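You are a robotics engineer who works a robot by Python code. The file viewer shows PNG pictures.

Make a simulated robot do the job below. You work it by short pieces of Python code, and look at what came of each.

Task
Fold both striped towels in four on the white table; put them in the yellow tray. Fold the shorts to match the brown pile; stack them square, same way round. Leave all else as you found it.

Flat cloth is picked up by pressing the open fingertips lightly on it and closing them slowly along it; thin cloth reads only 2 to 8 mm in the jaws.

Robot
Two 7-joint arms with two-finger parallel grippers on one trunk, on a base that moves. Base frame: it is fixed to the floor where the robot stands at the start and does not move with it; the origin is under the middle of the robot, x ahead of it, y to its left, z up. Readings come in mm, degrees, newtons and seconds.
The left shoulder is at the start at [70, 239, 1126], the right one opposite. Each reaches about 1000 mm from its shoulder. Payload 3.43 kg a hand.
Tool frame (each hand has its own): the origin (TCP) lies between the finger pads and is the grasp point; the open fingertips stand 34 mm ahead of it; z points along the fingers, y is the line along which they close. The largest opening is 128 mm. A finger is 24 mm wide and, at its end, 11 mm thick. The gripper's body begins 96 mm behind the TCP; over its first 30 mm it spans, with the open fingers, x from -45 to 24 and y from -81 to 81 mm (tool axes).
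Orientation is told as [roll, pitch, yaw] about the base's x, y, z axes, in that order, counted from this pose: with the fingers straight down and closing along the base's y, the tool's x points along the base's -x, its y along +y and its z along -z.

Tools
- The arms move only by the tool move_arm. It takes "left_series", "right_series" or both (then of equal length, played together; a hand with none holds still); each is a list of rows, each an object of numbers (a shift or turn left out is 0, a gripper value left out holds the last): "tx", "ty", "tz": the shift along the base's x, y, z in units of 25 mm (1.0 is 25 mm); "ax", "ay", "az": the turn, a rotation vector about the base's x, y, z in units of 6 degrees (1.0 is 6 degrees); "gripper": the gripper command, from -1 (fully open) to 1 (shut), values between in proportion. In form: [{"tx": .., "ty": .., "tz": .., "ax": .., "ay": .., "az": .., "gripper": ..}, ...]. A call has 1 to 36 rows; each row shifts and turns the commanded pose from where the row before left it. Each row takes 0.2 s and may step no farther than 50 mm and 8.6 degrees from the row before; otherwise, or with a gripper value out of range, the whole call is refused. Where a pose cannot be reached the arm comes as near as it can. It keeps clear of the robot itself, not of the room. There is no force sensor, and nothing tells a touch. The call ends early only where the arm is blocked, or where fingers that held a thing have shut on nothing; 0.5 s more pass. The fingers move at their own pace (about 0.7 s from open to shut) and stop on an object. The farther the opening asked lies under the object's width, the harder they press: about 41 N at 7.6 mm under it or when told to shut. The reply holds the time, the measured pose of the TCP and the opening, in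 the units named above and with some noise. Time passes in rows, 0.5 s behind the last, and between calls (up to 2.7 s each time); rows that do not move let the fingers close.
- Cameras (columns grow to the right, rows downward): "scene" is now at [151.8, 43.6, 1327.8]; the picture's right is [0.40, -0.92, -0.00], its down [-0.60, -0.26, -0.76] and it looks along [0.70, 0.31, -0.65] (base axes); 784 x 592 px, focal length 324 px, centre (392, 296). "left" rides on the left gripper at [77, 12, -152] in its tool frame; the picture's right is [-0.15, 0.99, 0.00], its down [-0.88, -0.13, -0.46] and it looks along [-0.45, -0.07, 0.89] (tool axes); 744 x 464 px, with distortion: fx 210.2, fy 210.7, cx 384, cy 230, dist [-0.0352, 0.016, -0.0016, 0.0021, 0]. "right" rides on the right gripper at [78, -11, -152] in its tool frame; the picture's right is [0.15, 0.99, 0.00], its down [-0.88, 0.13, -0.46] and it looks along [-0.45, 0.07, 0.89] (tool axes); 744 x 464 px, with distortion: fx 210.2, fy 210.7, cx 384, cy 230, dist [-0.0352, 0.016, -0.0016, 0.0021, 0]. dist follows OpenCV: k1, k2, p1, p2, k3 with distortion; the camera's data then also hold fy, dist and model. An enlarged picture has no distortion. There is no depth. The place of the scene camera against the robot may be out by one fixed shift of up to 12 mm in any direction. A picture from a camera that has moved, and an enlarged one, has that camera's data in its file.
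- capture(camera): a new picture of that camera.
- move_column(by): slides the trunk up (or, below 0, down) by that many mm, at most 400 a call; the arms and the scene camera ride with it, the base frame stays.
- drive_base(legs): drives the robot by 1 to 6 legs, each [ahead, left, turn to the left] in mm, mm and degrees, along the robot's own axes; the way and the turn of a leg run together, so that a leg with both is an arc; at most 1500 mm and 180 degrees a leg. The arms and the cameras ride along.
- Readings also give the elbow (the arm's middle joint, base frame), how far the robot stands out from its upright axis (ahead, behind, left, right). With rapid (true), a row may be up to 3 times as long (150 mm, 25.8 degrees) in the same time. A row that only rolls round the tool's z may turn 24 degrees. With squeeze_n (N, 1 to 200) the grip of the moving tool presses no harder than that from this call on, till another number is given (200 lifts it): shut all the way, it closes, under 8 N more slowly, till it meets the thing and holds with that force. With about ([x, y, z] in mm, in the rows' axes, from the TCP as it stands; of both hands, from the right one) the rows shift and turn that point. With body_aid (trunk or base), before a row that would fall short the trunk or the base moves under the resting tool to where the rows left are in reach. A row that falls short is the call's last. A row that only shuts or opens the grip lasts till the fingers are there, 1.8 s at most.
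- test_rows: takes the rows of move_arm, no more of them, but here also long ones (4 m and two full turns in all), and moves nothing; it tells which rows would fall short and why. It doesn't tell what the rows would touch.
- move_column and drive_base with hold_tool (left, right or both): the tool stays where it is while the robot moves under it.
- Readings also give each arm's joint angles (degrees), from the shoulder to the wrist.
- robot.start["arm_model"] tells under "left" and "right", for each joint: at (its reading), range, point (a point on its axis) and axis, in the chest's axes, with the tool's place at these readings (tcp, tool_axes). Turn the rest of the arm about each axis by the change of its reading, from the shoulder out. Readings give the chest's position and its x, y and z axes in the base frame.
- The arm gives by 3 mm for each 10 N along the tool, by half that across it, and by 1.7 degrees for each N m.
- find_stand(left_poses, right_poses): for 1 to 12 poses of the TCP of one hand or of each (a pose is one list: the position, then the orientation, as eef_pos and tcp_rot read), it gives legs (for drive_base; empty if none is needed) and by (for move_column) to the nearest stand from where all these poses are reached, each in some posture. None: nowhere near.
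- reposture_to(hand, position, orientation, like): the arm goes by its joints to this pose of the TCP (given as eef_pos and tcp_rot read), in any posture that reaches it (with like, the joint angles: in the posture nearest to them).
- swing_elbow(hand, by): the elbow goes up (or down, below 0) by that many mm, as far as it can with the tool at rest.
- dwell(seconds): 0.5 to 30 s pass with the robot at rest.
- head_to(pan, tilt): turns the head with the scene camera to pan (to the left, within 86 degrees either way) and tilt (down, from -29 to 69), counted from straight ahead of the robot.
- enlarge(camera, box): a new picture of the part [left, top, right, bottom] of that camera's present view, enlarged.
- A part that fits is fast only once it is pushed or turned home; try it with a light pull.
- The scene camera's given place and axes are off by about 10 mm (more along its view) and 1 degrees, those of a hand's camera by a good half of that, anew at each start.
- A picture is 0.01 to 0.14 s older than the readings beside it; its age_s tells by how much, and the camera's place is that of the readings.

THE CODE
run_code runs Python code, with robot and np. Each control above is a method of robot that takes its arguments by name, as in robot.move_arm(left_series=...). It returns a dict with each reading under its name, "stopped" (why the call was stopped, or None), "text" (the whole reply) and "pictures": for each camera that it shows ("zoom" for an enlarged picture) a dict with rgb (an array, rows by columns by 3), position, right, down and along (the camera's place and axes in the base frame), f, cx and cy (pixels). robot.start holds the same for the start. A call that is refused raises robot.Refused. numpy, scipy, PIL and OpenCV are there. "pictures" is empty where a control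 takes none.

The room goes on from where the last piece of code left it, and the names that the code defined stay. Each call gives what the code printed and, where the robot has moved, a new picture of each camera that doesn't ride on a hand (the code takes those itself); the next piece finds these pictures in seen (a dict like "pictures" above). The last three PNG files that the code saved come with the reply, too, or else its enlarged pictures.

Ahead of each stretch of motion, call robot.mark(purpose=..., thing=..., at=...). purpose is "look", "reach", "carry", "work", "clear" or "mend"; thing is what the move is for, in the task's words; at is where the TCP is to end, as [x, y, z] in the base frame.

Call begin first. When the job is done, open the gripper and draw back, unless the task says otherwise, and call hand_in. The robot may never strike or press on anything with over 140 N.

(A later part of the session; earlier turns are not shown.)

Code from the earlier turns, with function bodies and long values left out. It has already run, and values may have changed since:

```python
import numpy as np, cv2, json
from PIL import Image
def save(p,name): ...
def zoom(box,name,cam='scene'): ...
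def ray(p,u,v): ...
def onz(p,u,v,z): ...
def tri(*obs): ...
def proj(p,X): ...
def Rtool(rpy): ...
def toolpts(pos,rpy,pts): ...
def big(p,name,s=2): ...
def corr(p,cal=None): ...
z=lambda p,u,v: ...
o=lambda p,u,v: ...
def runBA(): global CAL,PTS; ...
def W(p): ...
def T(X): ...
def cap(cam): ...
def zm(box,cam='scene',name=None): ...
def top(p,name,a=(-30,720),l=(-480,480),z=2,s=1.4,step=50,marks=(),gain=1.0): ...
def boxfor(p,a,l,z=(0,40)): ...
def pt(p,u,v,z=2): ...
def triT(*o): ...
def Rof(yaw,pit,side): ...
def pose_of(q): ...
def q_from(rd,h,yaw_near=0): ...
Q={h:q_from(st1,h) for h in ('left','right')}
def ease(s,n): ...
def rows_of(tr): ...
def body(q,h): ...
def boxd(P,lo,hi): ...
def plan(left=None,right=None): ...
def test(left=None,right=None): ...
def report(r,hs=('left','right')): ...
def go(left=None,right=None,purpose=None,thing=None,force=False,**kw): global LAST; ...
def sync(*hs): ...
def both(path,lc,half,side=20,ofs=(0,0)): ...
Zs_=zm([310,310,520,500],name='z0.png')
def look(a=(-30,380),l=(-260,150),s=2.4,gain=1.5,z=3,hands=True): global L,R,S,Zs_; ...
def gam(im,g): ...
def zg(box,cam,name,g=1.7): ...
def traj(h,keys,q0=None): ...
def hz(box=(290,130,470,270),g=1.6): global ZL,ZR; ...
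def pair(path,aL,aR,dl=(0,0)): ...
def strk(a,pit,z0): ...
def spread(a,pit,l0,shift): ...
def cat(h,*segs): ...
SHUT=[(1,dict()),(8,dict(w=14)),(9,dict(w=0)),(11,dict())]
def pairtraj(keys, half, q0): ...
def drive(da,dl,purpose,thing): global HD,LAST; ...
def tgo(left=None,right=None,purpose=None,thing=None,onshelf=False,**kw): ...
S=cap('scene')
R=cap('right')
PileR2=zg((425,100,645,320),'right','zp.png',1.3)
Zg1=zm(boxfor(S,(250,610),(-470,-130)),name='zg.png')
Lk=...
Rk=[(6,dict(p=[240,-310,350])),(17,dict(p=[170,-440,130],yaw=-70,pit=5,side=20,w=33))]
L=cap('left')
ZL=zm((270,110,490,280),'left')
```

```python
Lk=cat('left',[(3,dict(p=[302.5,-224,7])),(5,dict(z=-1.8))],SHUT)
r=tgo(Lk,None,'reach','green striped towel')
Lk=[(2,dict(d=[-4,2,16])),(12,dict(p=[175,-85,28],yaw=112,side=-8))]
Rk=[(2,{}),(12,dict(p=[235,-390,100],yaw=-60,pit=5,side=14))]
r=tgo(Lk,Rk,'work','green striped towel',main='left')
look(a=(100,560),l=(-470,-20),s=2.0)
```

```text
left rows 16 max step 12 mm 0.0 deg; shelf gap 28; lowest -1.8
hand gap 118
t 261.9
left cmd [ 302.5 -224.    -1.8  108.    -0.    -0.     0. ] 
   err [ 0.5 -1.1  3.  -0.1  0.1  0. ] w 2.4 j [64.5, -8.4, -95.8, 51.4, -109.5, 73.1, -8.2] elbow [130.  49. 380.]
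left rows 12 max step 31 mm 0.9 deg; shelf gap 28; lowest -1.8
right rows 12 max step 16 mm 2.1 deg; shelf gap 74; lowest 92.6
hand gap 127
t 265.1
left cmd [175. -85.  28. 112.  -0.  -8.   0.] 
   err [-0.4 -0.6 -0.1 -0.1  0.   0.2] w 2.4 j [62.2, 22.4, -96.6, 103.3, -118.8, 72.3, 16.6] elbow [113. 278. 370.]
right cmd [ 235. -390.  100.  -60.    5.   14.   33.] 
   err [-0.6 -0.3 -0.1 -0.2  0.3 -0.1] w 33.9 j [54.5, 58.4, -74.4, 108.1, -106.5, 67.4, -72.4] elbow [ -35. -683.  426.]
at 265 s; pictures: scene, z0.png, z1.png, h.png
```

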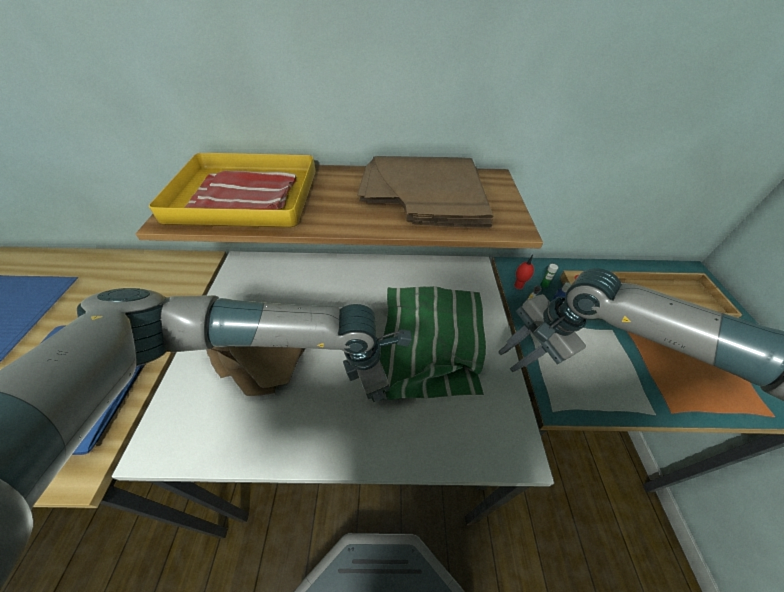

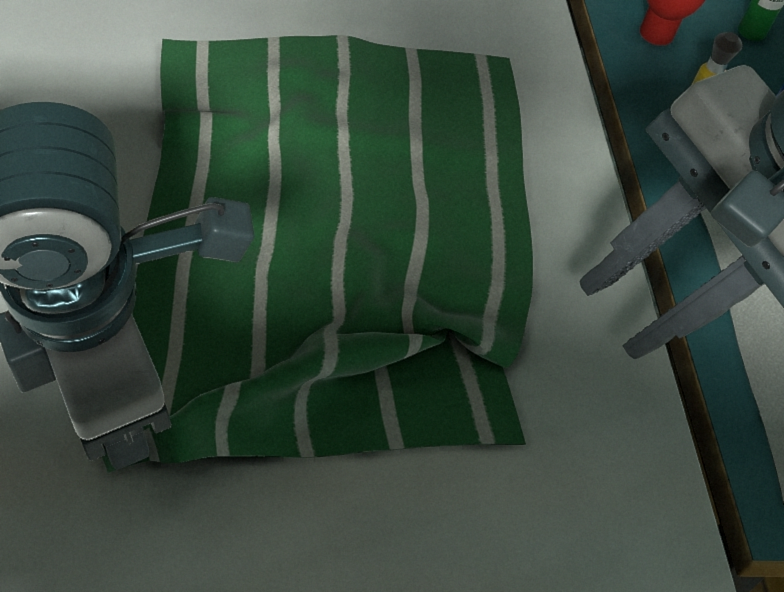

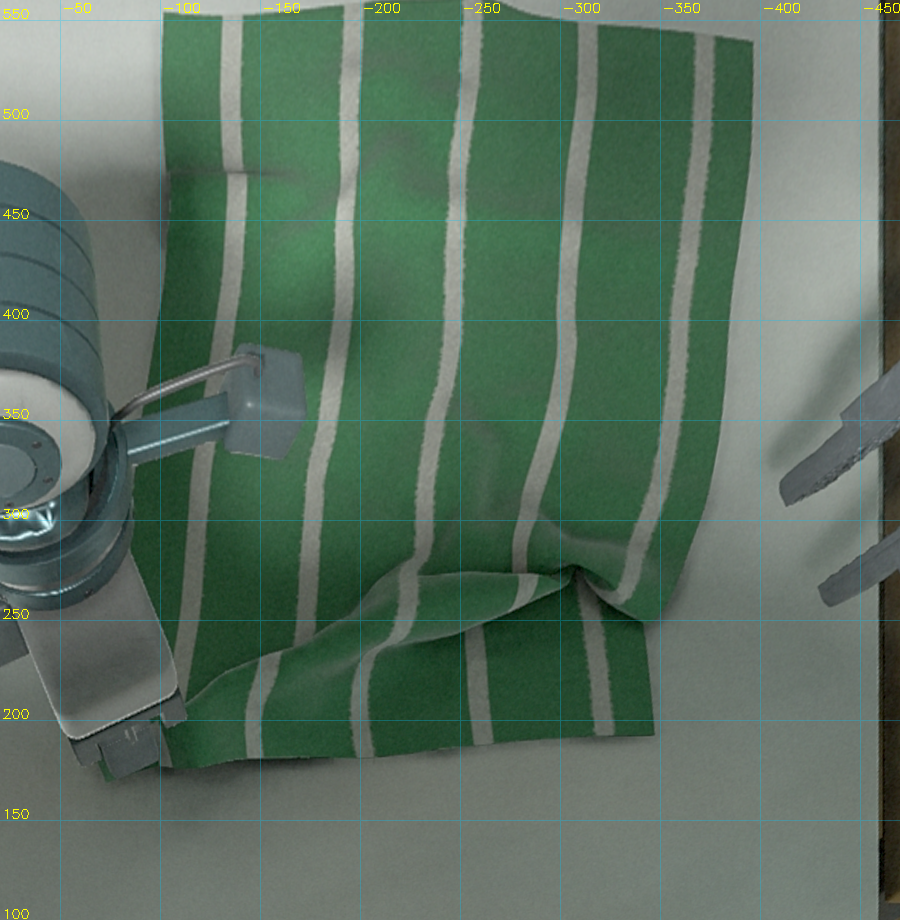

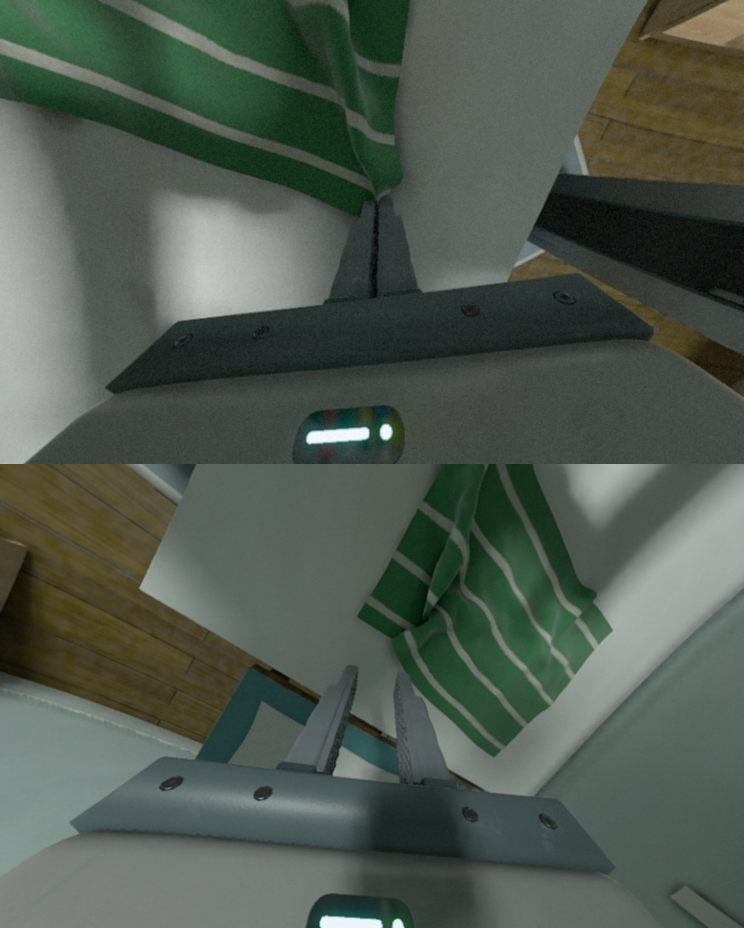

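```python
ZR=zm((320,90,450,210),'right'); save(ZR,'zr.png')
print(pt(Zs_,525,444,2), triT((Zs_,525,444),(R,358,616-464)))
Rk=[(8,dict(p=[217,-329,34],yaw=-87,pit=0,side=0,w=33))]
Lk=[(8,dict(p=[175,-85,26],yaw=95,side=-14))]
r=tgo(Lk,Rk,'reach','green striped towel')
ZR=zm((270,110,490,280),'right'); Image.fromarray(gam(ZR['rgb'],1.4)).save('hz.png')
top(ZR,'zt.png',a=(160,280),l=(-380,-260),s=6,step=10,gain=1.4,marks=[Q['right']])
```

```text
[ 193.1 -347.2    2. ] (array([ 194.2, -346.8,    1.2]), [0.9, 0.9])
left rows 8 max step 1 mm 2.8 deg; shelf gap 144; lowest 22.9
right rows 8 max step 15 mm 4.8 deg; shelf gap 74; lowest 34.0
hand gap 72
t 267.2
left cmd [175. -85.  26.  95.  -0. -14.   0.] 
   err [ 0.5 -0.2  0.5 -0.  -0.1  0.1] w 2.4 j [63.1, 25.6, -98.7, 104.4, -117.7, 63.7, -1.7] elbow [108. 300. 380.]
right cmd [ 217. -329.   34.  -87.    0.    0.   33.] 
   err [ 0.2 -0.   0.8  0.2  0.2  0. ] w 33.9 j [52.7, 43.1, -78.6, 104.6, -120.1, 82.4, -32.3] elbow [  26. -604.  368.]
at 267 s; pictures: scene, zr.png, hz.png, zt.png
```

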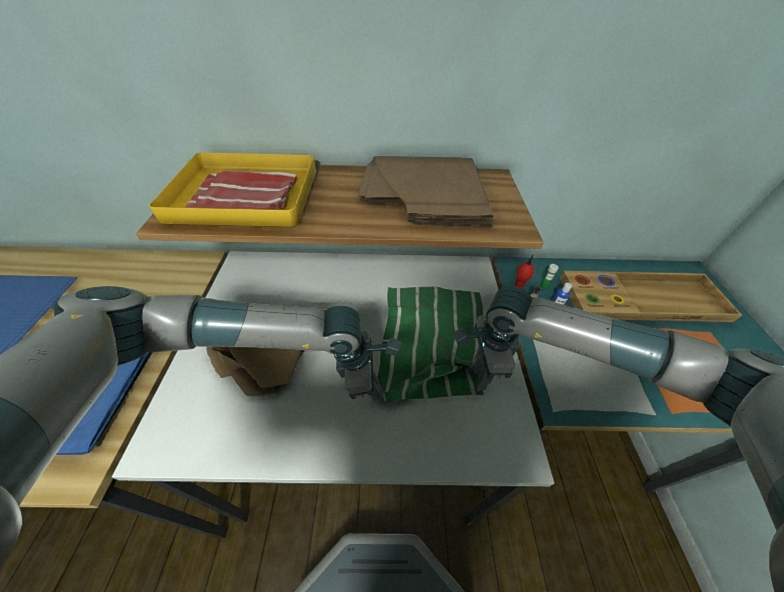

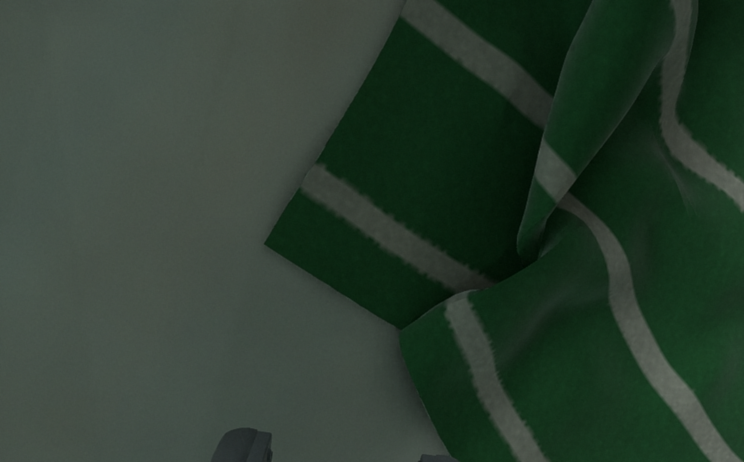

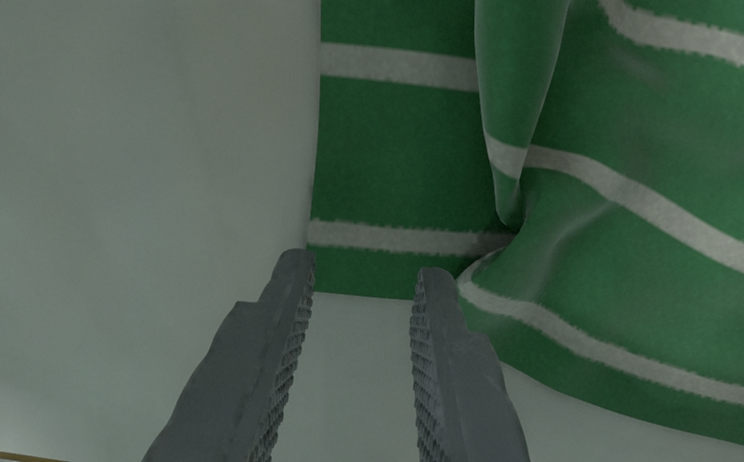

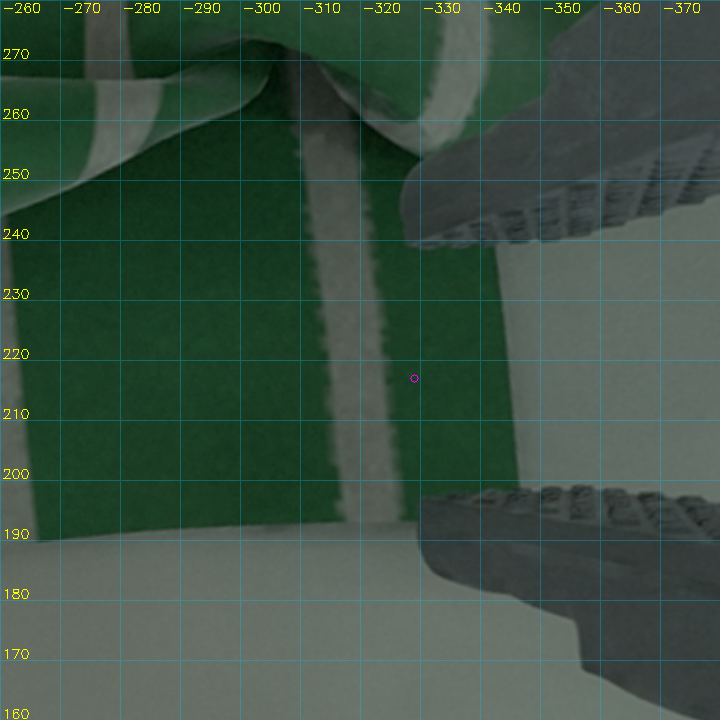

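```python
Rk=cat('right',[(3,dict(p=[217,-328.5,7],yaw=-86)),(5,dict(p=[218.7,-328.5,-1.8]))],SHUT)
r=tgo(None,Rk,'reach','green striped towel')
print(Q)
# preview of the lift
lc=-135; half=123
Lk=[(4,dict(p=[172,-68,95])),(15,dict(p=[100,lc+half,435],yaw=90,side=-20,pit=-6))]
Rk=[(4,dict(p=[196,-312,85])),(15,dict(p=[100,lc-half,435],yaw=-90,side=20,pit=-6))]
r=tgo(Lk,Rk,'work','green striped towel')
S=cap('scene'); Z=zg((280,150,600,460),'scene','z0.png',1.3); hz()
```

```text
right rows 16 max step 11 mm 0.3 deg; shelf gap 104; lowest -1.8
hand gap 70
t 276.5
right cmd [ 218.7 -328.5   -1.8  -86.     0.     0.     0. ] 
   err [ 0.6  0.7  3.1 -0.2  0.4  0.1] w 2.8 j [51.2, 41.8, -80.6, 100.6, -121.8, 78.4, -34.1] elbow [  25. -596.  356.]
{'left': array([ 1.75000000e+02, -8.50000000e+01,  2.60000000e+01,  9.50000000e+01,
       -2.77555756e-17, -1.40000000e+01,  0.00000000e+00]), 'right': array([ 2.18700000e+02, -3.28500000e+02, -1.80000000e+00, -8.60000000e+01,
        8.88178420e-16,  1.77635684e-15,  0.00000000e+00])}
left rows 15 max step 42 mm 0.7 deg; shelf gap 125; lowest 22.9
right rows 15 max step 40 mm 1.6 deg; shelf gap 101; lowest -1.8
hand gap 71
t 280.9
left cmd [100. -12. 435.  90.  -6. -20.   0.] 
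   err [-0.1  0.2 -0.4 -0.1  0.   0.2] w 2.1 j [97.0, 42.1, -75.4, 129.6, -67.6, 81.4, -0.4] elbow [ 88. 408. 614.]
right cmd [ 100. -258.  435.  -90.   -6.   20.    0.] 
   err [-0.9 -0.1 -0.1 -0.1 -0.1  0.1] w 2.8 j [81.2, 49.8, -54.7, 130.8, -66.6, 95.9, -4.9] elbow [  52. -645.  538.]
at 281 s; pictures: scene, z0.png, hz.png
```

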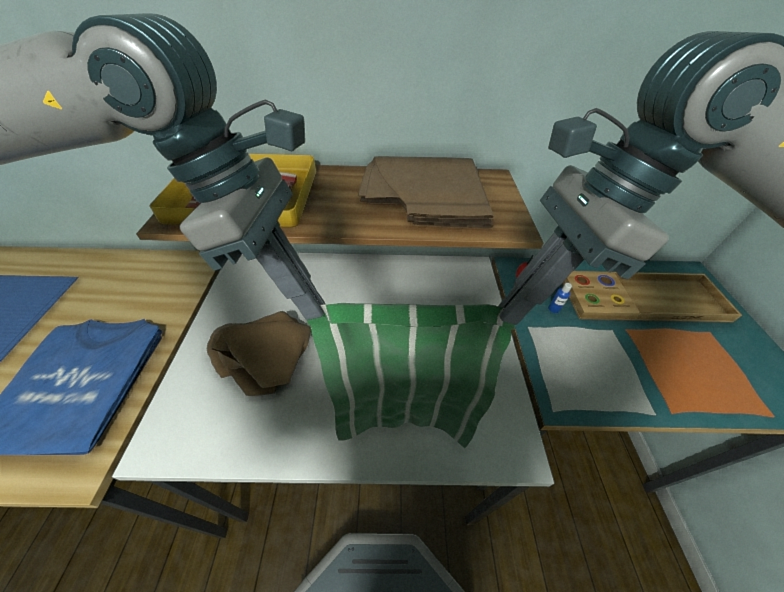

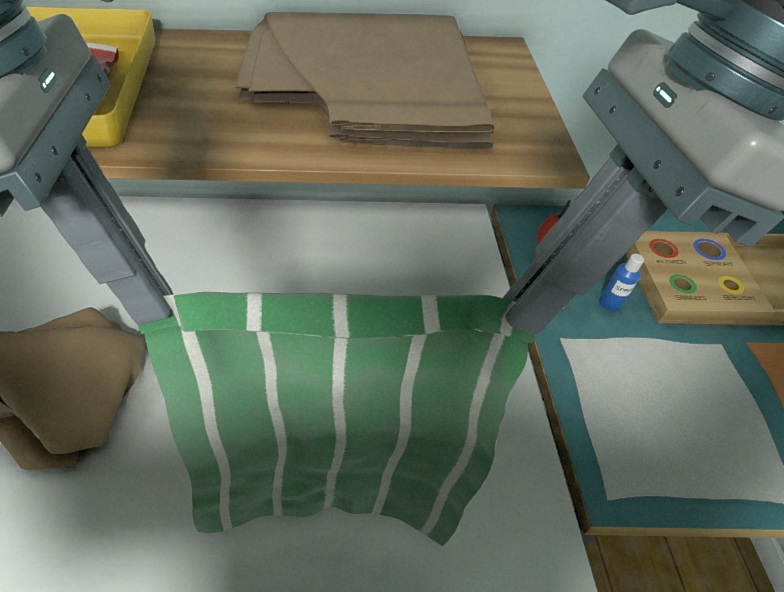

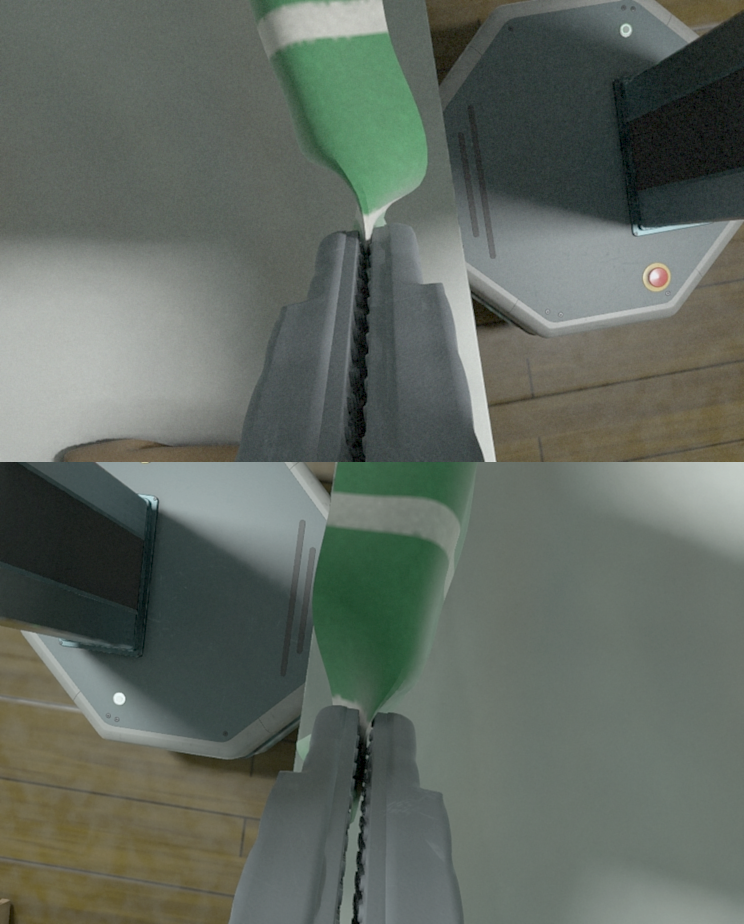

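```python
L=cap('left'); R=cap('right')
ZL=zm((300,20,460,240),'left'); ZR=zm((300,20,460,240),'right')
for u,v in [(195,530),(443,545),(330,508)]:
    print([pt(Z,u,v,z) for z in (0,20,40,60)])
Image.fromarray(gam(np.vstack([L['rgb'],R['rgb']]),1.3)).save('h.png')
```

```text
[array([108.3,   9. ,   0. ]), array([101.2,   6. ,  20. ]), array([94.,  3., 40.]), array([86.8,  0. , 60. ])]
[array([  95.1, -289.8,    0. ]), array([  88.3, -285. ,   20. ]), array([  81.5, -280.1,   40. ]), array([  74.7, -275.3,   60. ])]
[array([ 137.8, -155.1,    0. ]), array([ 129.8, -153.8,   20. ]), array([ 121.9, -152.5,   40. ]), array([ 114. , -151.2,   60. ])]
at 284 s; pictures: h.png
```

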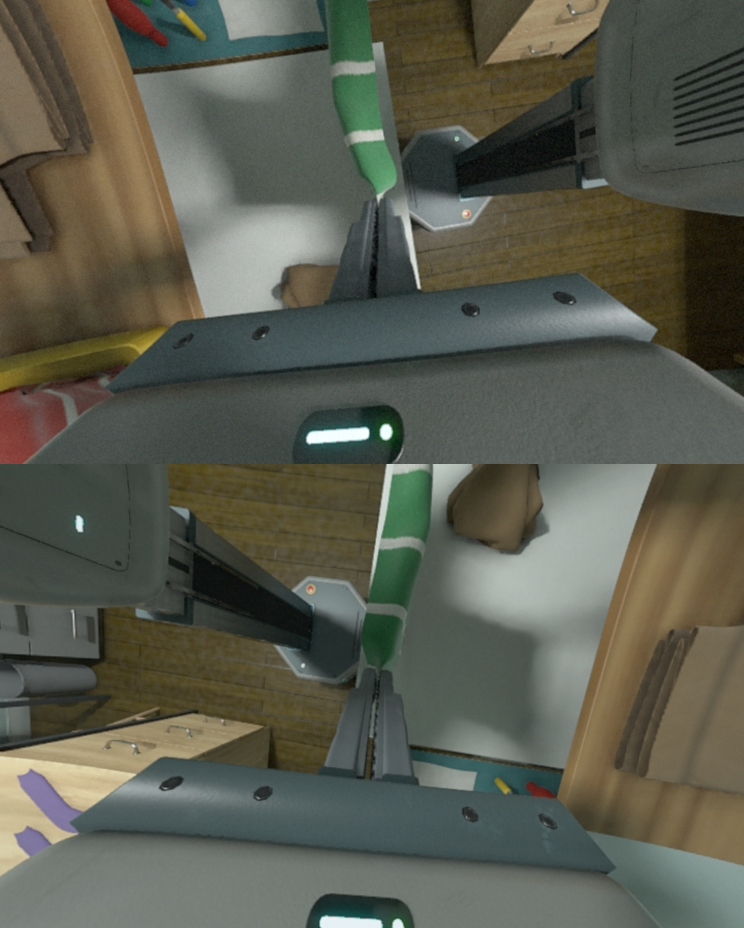

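```python
path=[(5,15,432,-17),(8,-25,400,-28),(11,-5,315,-20),(17,115,230,5),(23,245,175,24),(29,362,148,39)]
Lk,Rk=both(path,lc,half)
r=tgo(Lk,Rk,'work','green striped towel')
look(a=(-30,400),l=(-330,60),s=2.3)
```

```text
left rows 29 max step 33 mm 4.6 deg; shelf gap 38; lowest 137.4
right rows 29 max step 33 mm 4.6 deg; shelf gap 38; lowest 137.4
hand gap 138
t 293.9
left cmd [362. -12. 148.  90.  39. -20.   0.] 
   err [ 0.2  0.1 -1.  -0.2 -0.1  0.1] w 2.4 j [64.1, 38.2, -91.0, 110.6, -153.7, 55.2, -0.9] elbow [ 74. 384. 408.]
right cmd [ 362. -258.  148.  -90.   39.   20.    0.] 
   err [-0.9 -0.3 -0.2  0.  -0.2  0.1] w 2.8 j [46.9, 45.8, -67.3, 111.9, -147.4, 55.3, -21.8] elbow [  -1. -621.  356.]
at 294 s; pictures: scene, z0.png, z1.png, h.png
```

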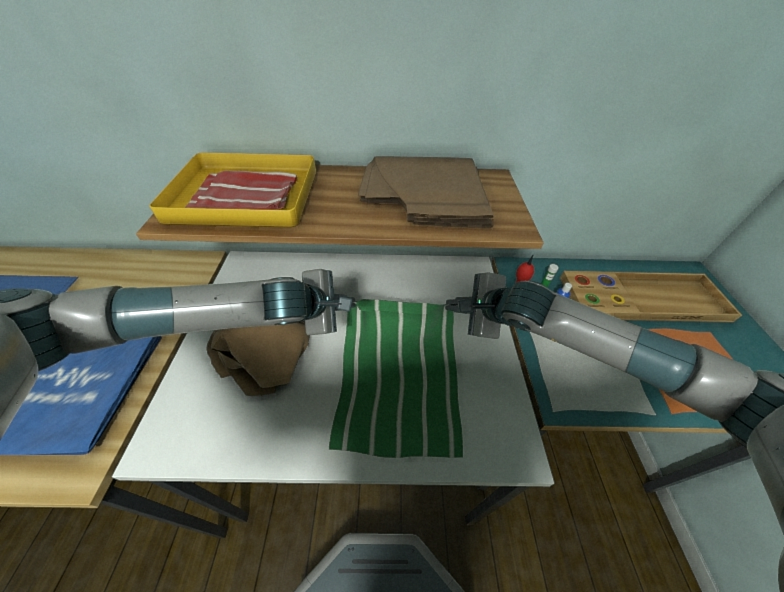

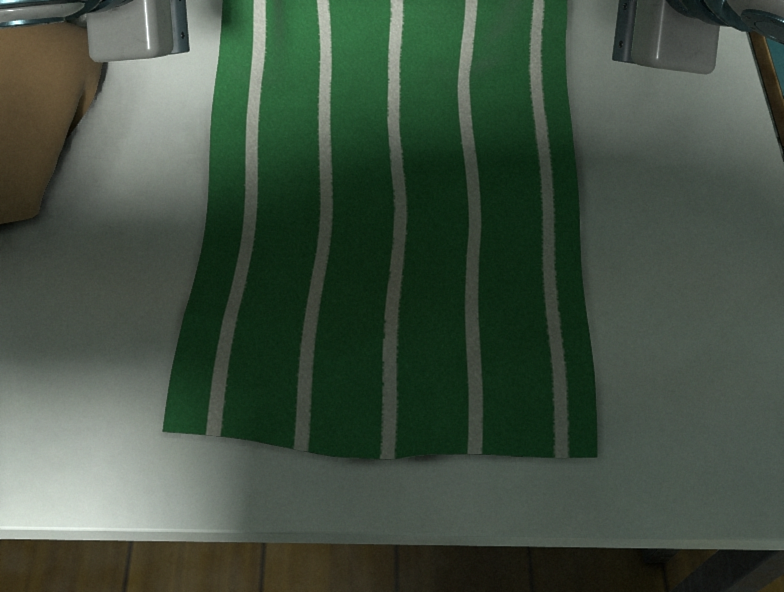

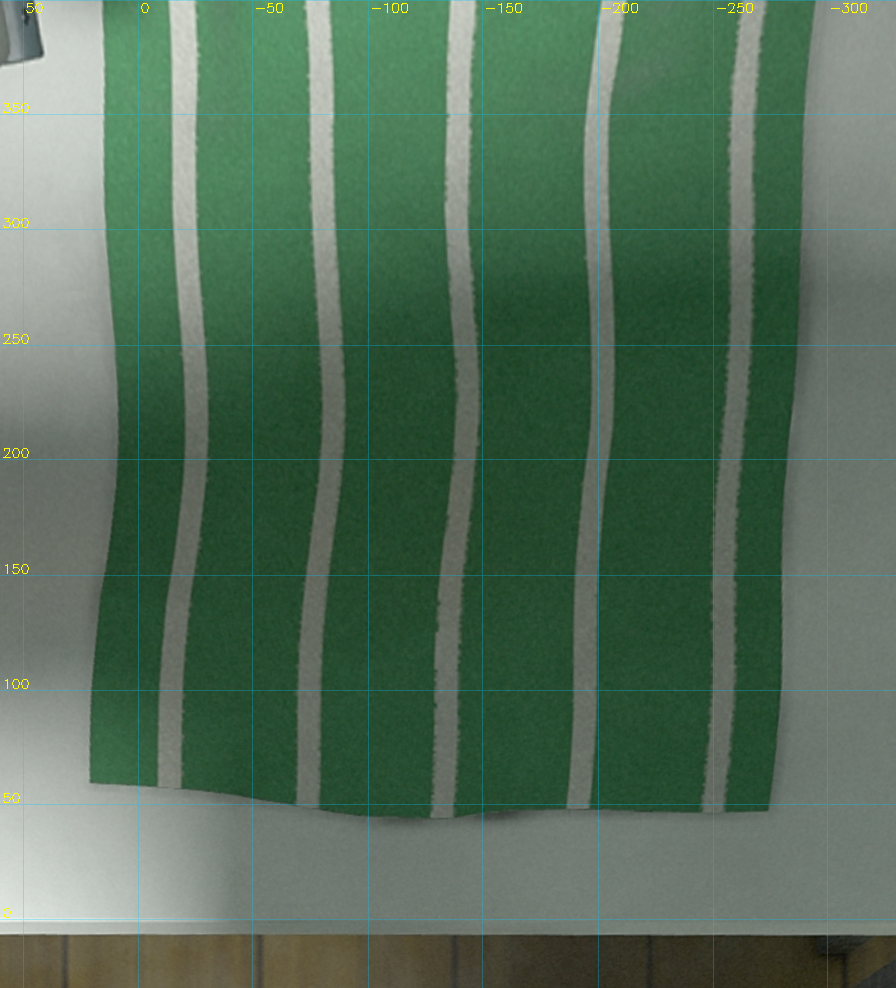

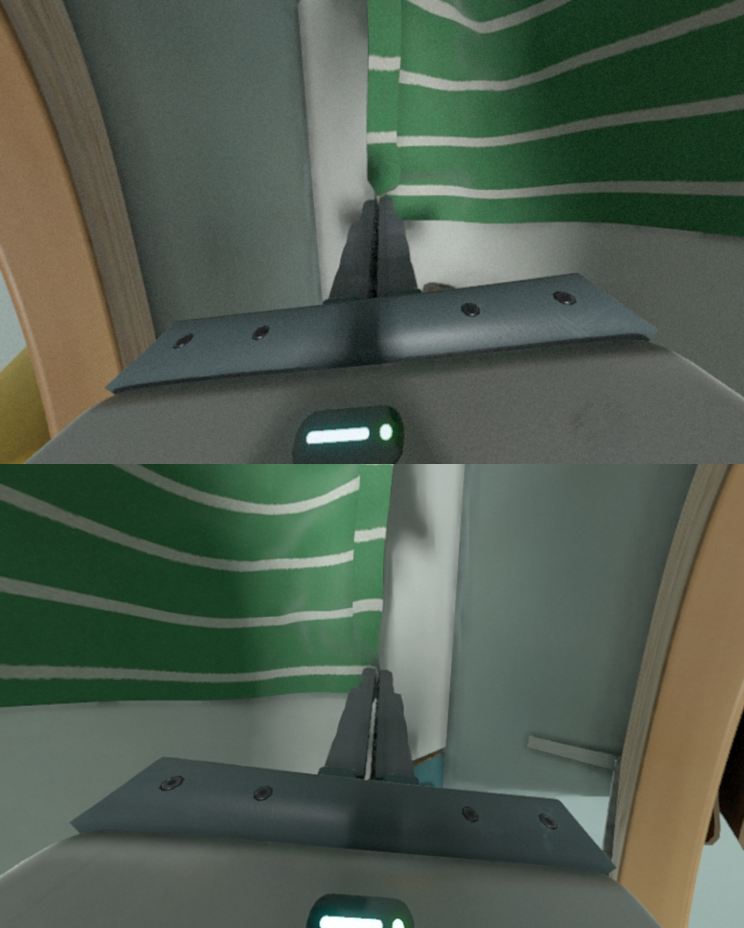

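```python
Rr=173
def foldkeys(free,l0,l1,s):
    f=free+215
    P=[(5,0.21,0.97,27),(9,-0.12,0.89,14),(12,-0.42,0.64,6),(15,-0.72,0.34,1),(19,-0.91,28/Rr,0)]
    return [(t,dict(p=[f+x*Rr,l0+(l1-l0)*min(1,t/15),y*Rr],pit=p,side=s*(20-14*t/19))) for t,x,y,p in P]
Lk=foldkeys(58,-12,0,-1); Rk=foldkeys(47,-258,-253,1)
r=tgo(Lk,Rk,'work','green striped towel')
look(a=(-10,340),l=(-320,70),s=2.4); hz((230,110,540,300),1.4)
```

```text
left rows 19 max step 26 mm 3.5 deg; shelf gap 38; lowest 26.7
right rows 19 max step 26 mm 3.5 deg; shelf gap 38; lowest 26.7
hand gap 68
t 298.8
left cmd [115.6   0.   28.   90.    0.   -6.    0. ] 
   err [ 0.1 -0.4  0.2  0.1 -0.1 -0.1] w 2.4 j [63.0, 33.4, -102.4, 117.3, -123.4, 71.6, 0.1] elbow [ 84. 354. 388.]
right cmd [ 104.6 -253.    28.   -90.     0.     6.     0. ] 
   err [-1.3  0.1 -0.2 -0.2  0.2  0.1] w 2.8 j [44.1, 42.7, -79.5, 121.6, -128.3, 82.6, -13.7] elbow [  -5. -602.  326.]
at 299 s; pictures: scene, z1.png, h.png, hz.png
```

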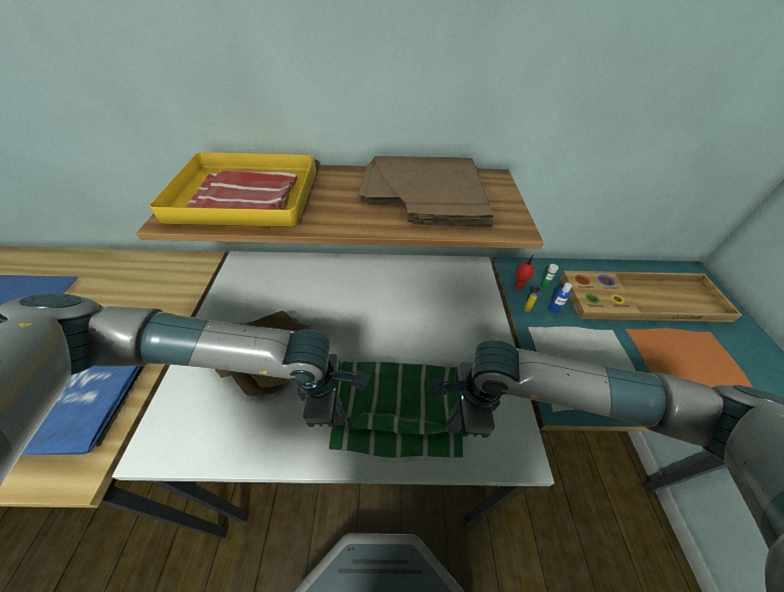

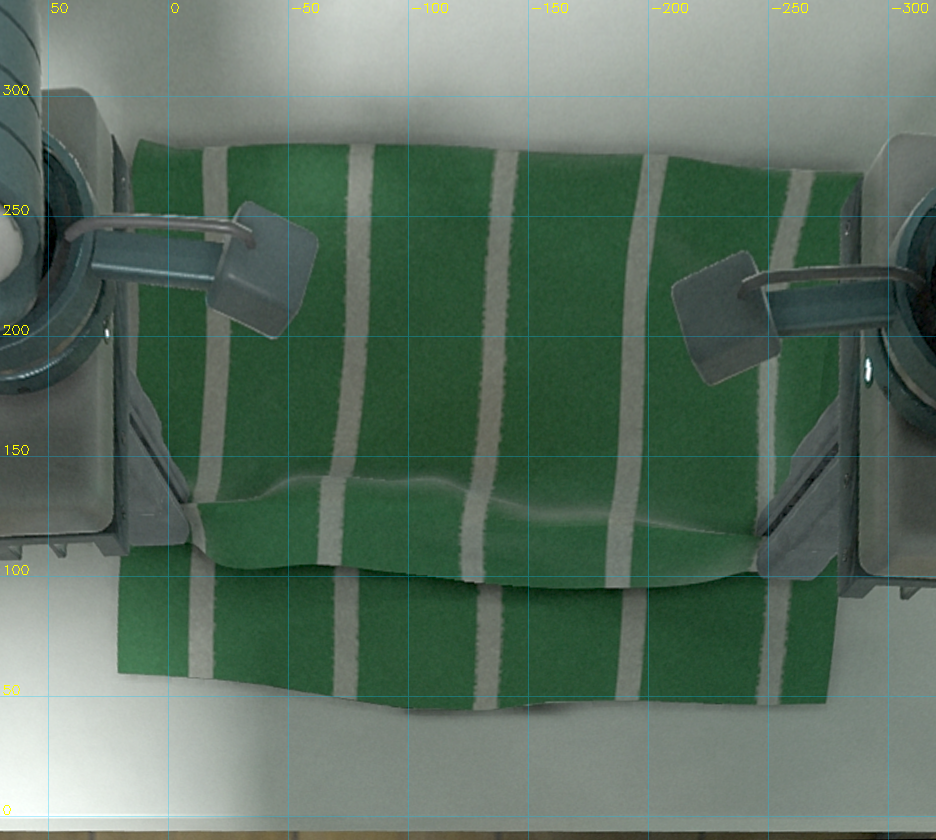

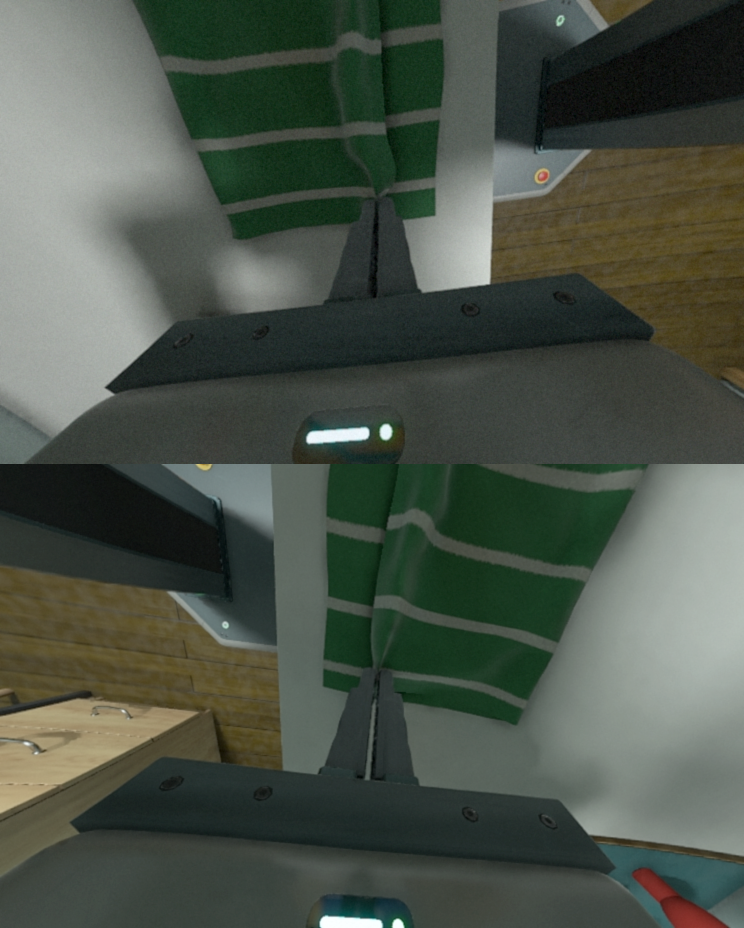

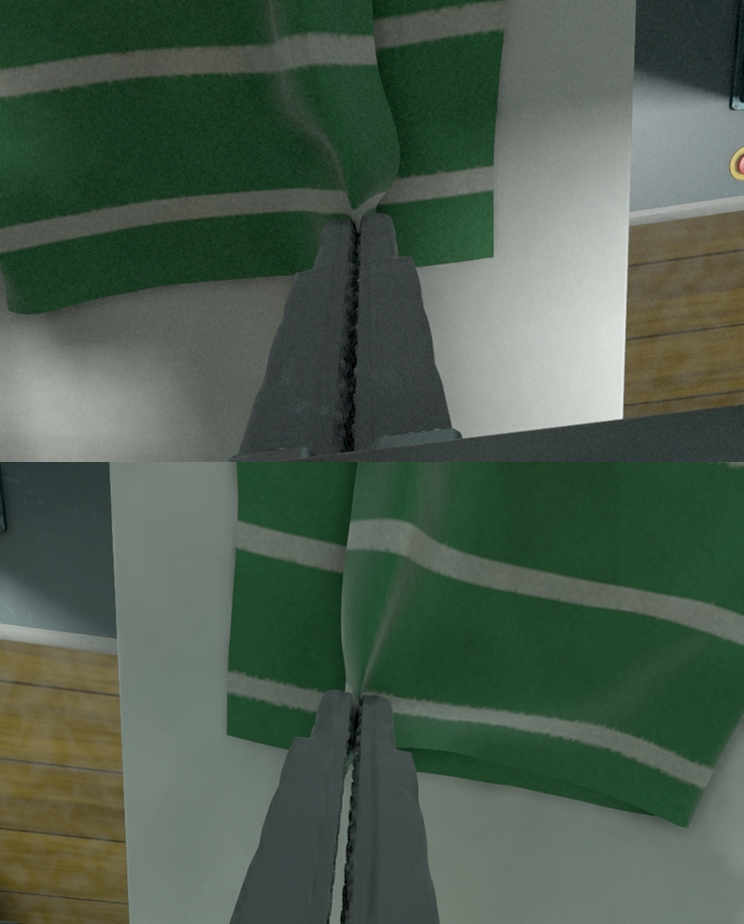

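```python
Lk=[(4,dict(p=[96,2,27])),(7,dict(p=[97,3,15]))]
Rk=[(4,dict(p=[85,-254,27])),(7,dict(p=[86,-254,15]))]
r=tgo(Lk,Rk,'work','green striped towel')
look(a=(-10,340),l=(-320,70),s=2.4); hz((230,110,540,300),1.4)
```

```text
left rows 7 max step 8 mm 0.0 deg; shelf gap 199; lowest 13.7
right rows 7 max step 7 mm 0.0 deg; shelf gap 209; lowest 13.7
hand gap 68
t 300.7
left cmd [97.  3. 15. 90.  0. -6.  0.] 
   err [-0.8  0.4  0.3  0.  -0.1 -0.1] w 2.4 j [60.8, 34.0, -103.2, 118.7, -126.5, 71.6, 1.7] elbow [ 75. 358. 376.]
right cmd [  86. -254.   15.  -90.    0.    6.    0.] 
   err [-0.2  0.1  0.2 -0.2  0.2  0.1] w 2.8 j [42.0, 43.2, -80.4, 122.6, -130.9, 81.9, -12.6] elbow [ -16. -604.  320.]
at 301 s; pictures: scene, z1.png, h.png, hz.png
```

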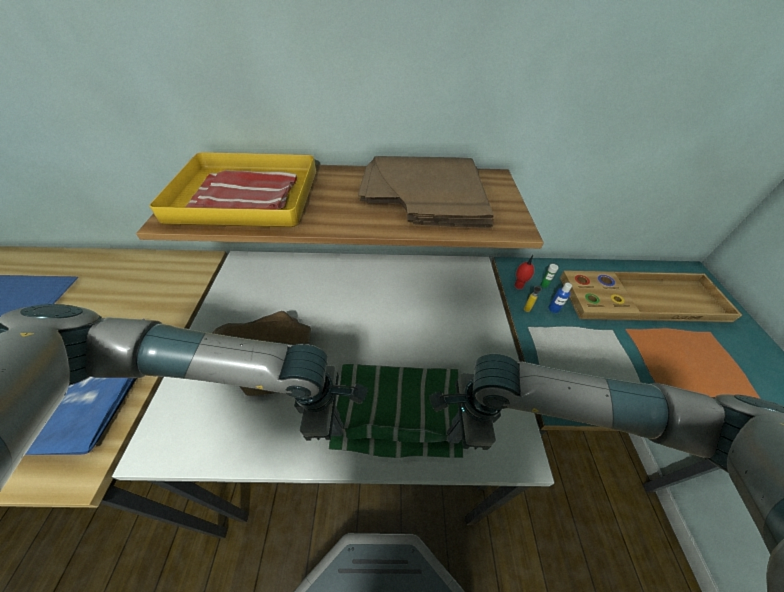

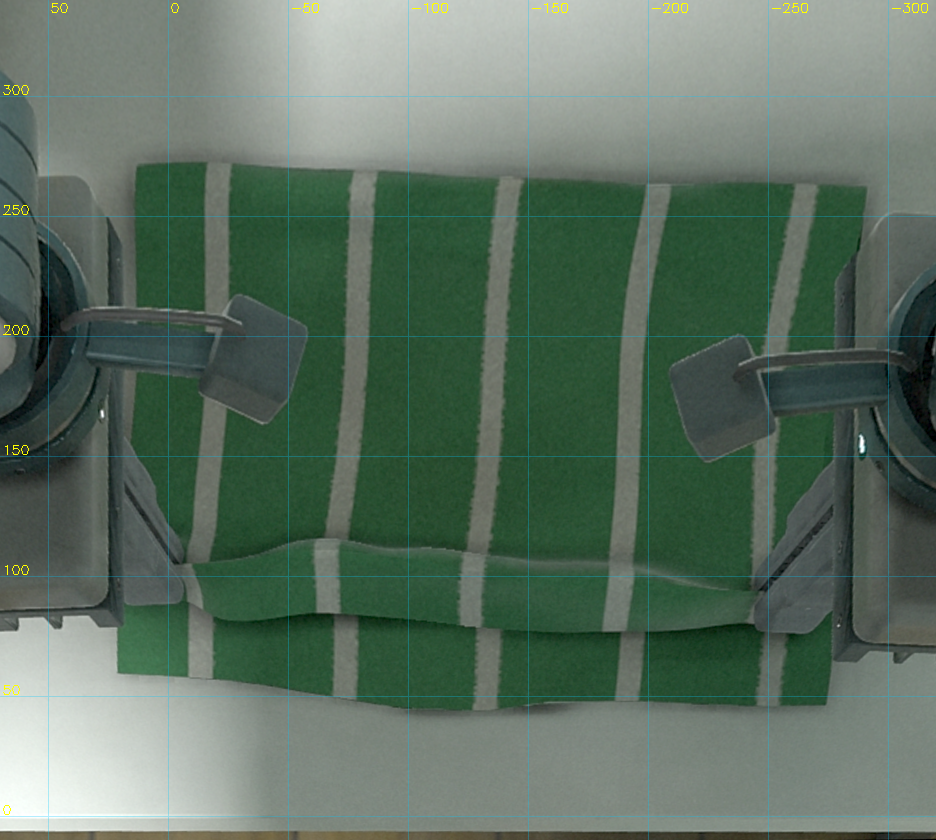

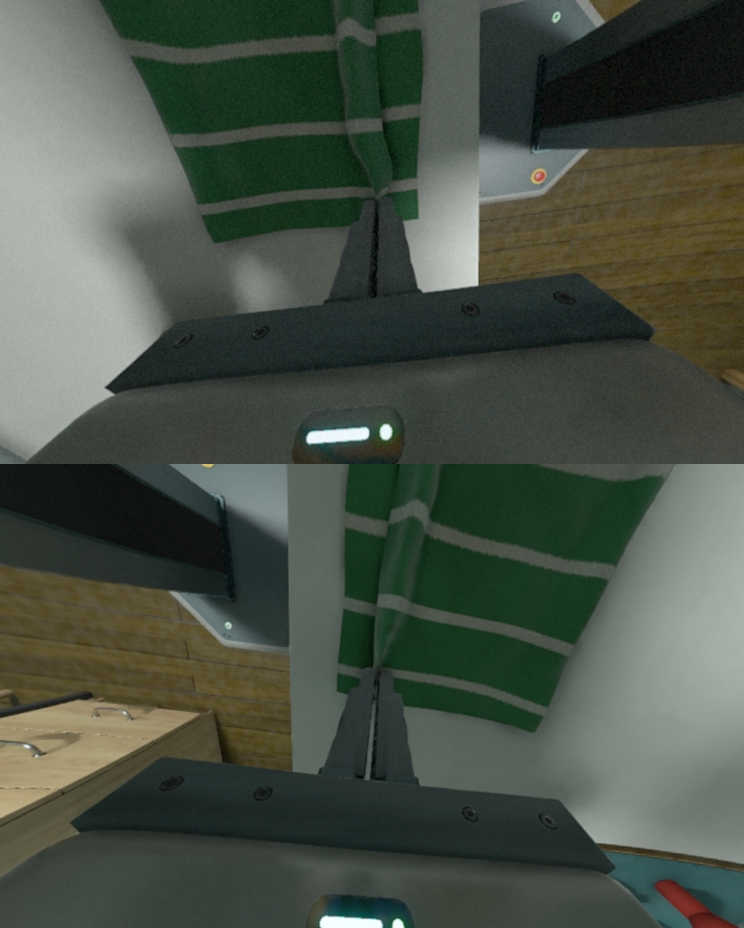

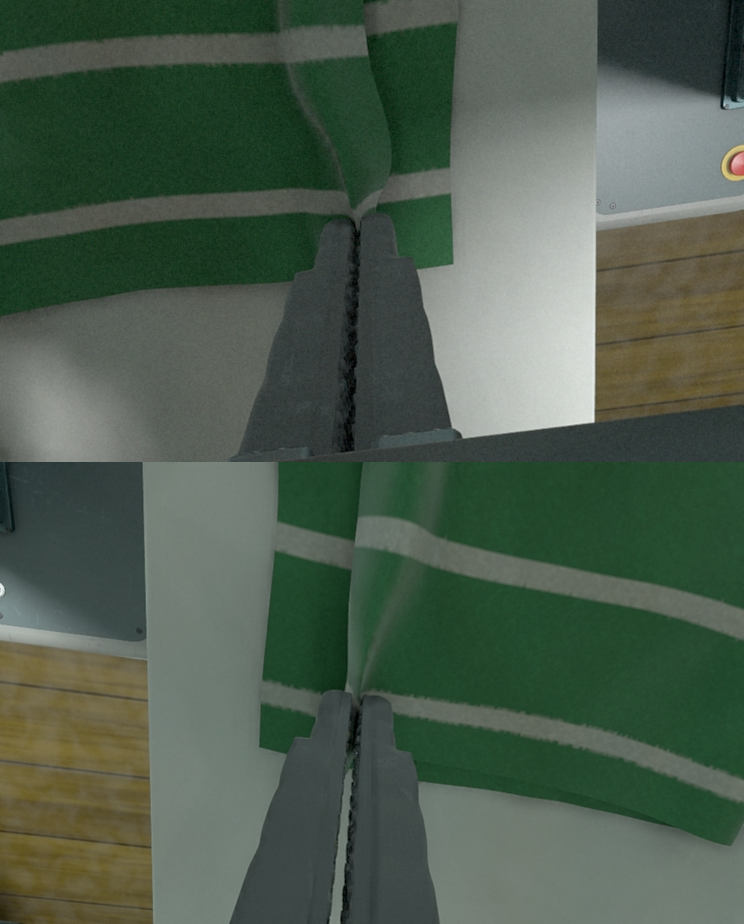

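```python
Lk=[(1,dict(d=[0,0,-1],w=0)),(5,dict(d=[-20,0,1],w=56)),(6,dict(d=[-2,0,6])),(11,dict(p=[70,10,80],yaw=110,side=-12))]
Rk=[(1,dict(d=[0,0,-1],w=0)),(5,dict(d=[-20,0,1],w=56)),(6,dict(d=[-2,0,6])),(11,dict(p=[80,-262,80],yaw=-72,side=12))]
Lk[2][1].update(yaw=90,side=-6); Rk[2][1].update(yaw=-90,side=6)
Lk=cat('left',Lk[:3],[(6,dict(p=[70,10,80],yaw=108,side=-12))]); Rk=cat('right',Rk[:3],[(6,dict(p=[80,-262,80],yaw=-72,side=12))])
r=tgo(Lk,Rk,'clear','green striped towel')
look(a=(-10,340),l=(-320,70),s=2.4)
```

```text
left rows 12 max step 14 mm 4.3 deg; shelf gap 221; lowest 12.7
right rows 12 max step 14 mm 4.3 deg; shelf gap 215; lowest 12.7
hand gap 72
t 303.8
left cmd [ 70.  10.  80. 108.   0. -12.  56.] 
   err [-0.5  0.1 -0.5 -0.   0.2 -0. ] w 56.3 j [60.0, 41.1, -96.5, 130.5, -125.2, 73.4, 20.0] elbow [ 49. 402. 390.]
right cmd [  80. -262.   80.  -72.    0.   12.   56.] 
   err [ 0.1 -0.1  0.  -0.   0.2 -0.1] w 56.0 j [47.0, 49.9, -79.3, 130.4, -123.1, 78.2, -30.2] elbow [ -20. -641.  366.]
at 304 s; pictures: scene, z0.png, z1.png, h.png
```

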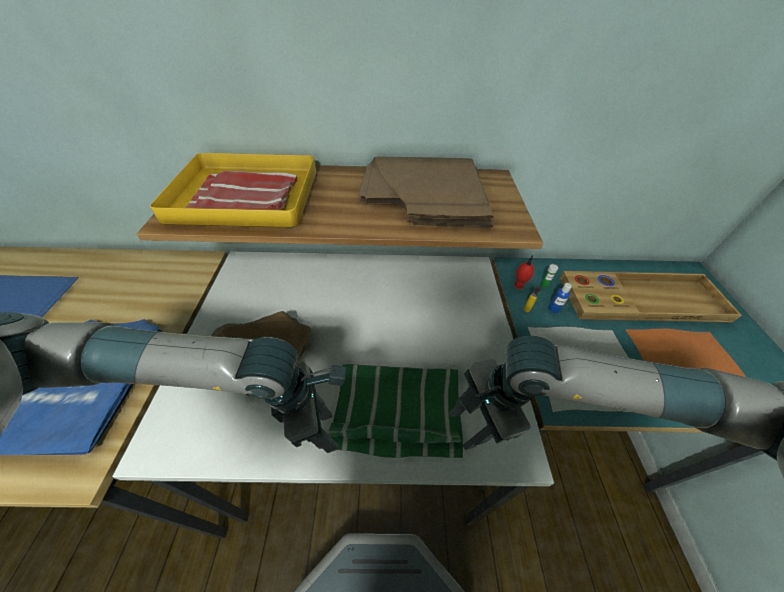

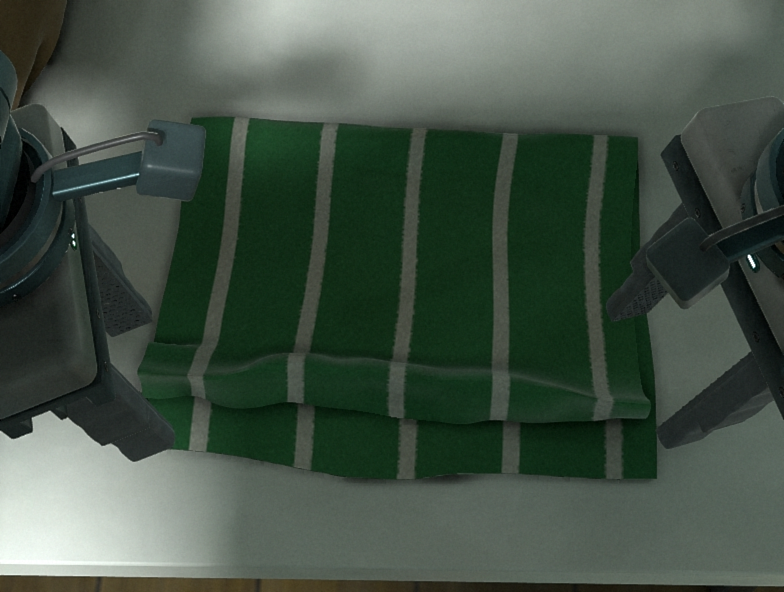

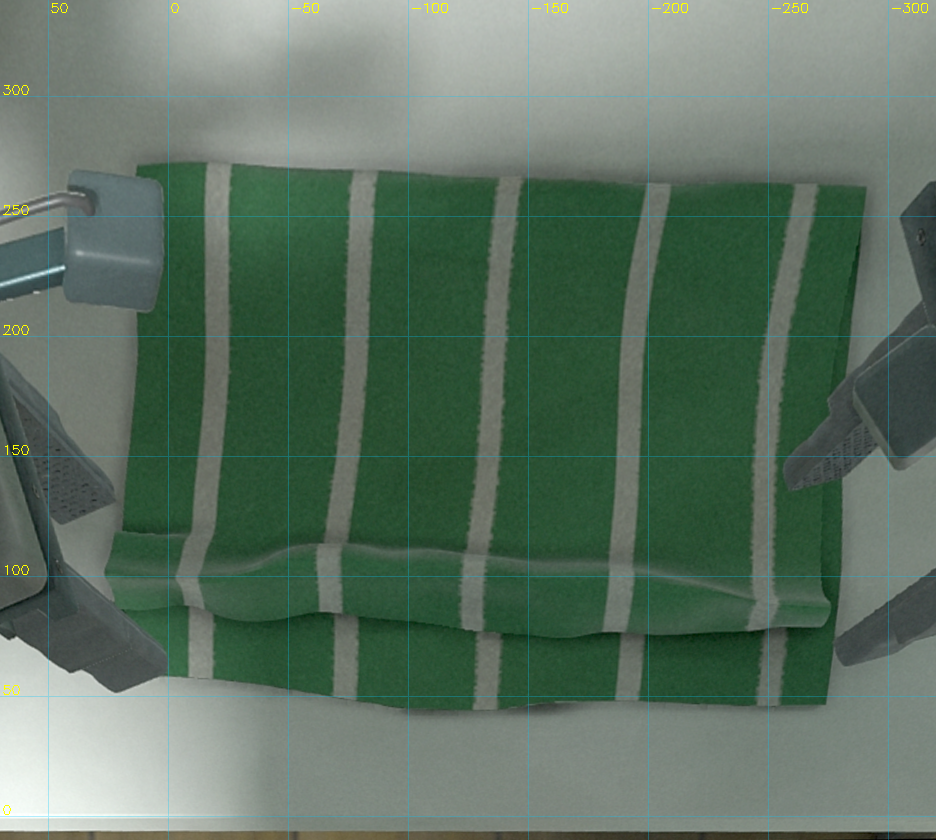

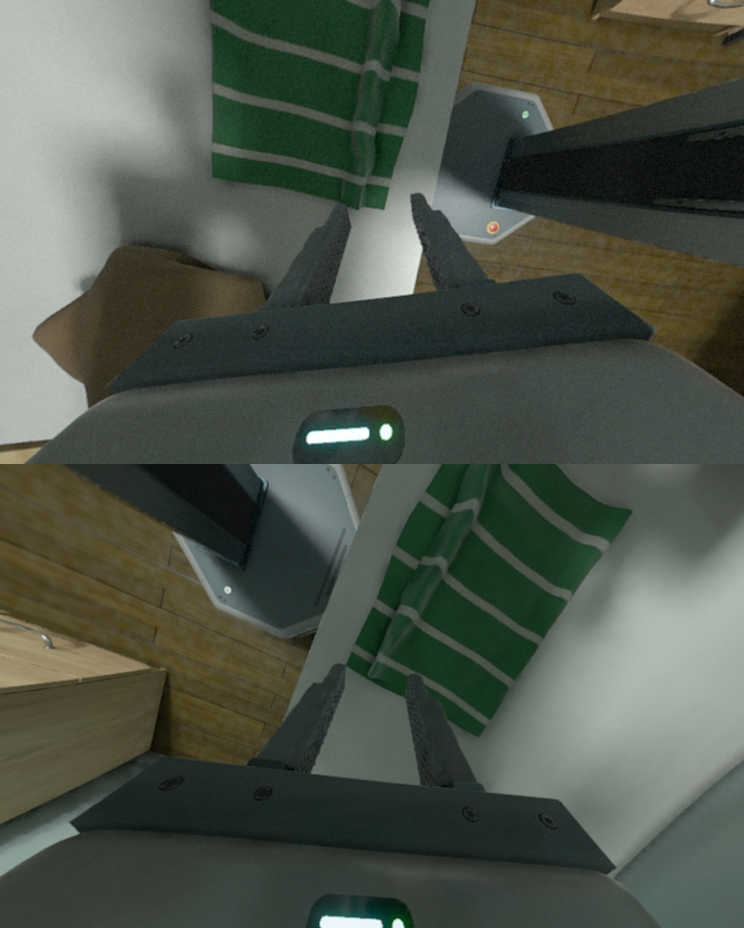

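```python
ZL=zm((320,140,420,220),'left'); ZR=zm((335,150,435,230),'right')
Image.fromarray(gam(np.vstack([ZL['rgb'],ZR['rgb']]),1.6)).save('hz.png')
Za=zg((320,410,400,470),'scene','za.png',1.8); Zb=zg((400,410,480,470),'scene','zb.png',1.8)
```

```text
at 304 s; pictures: hz.png, za.png, zb.png
```

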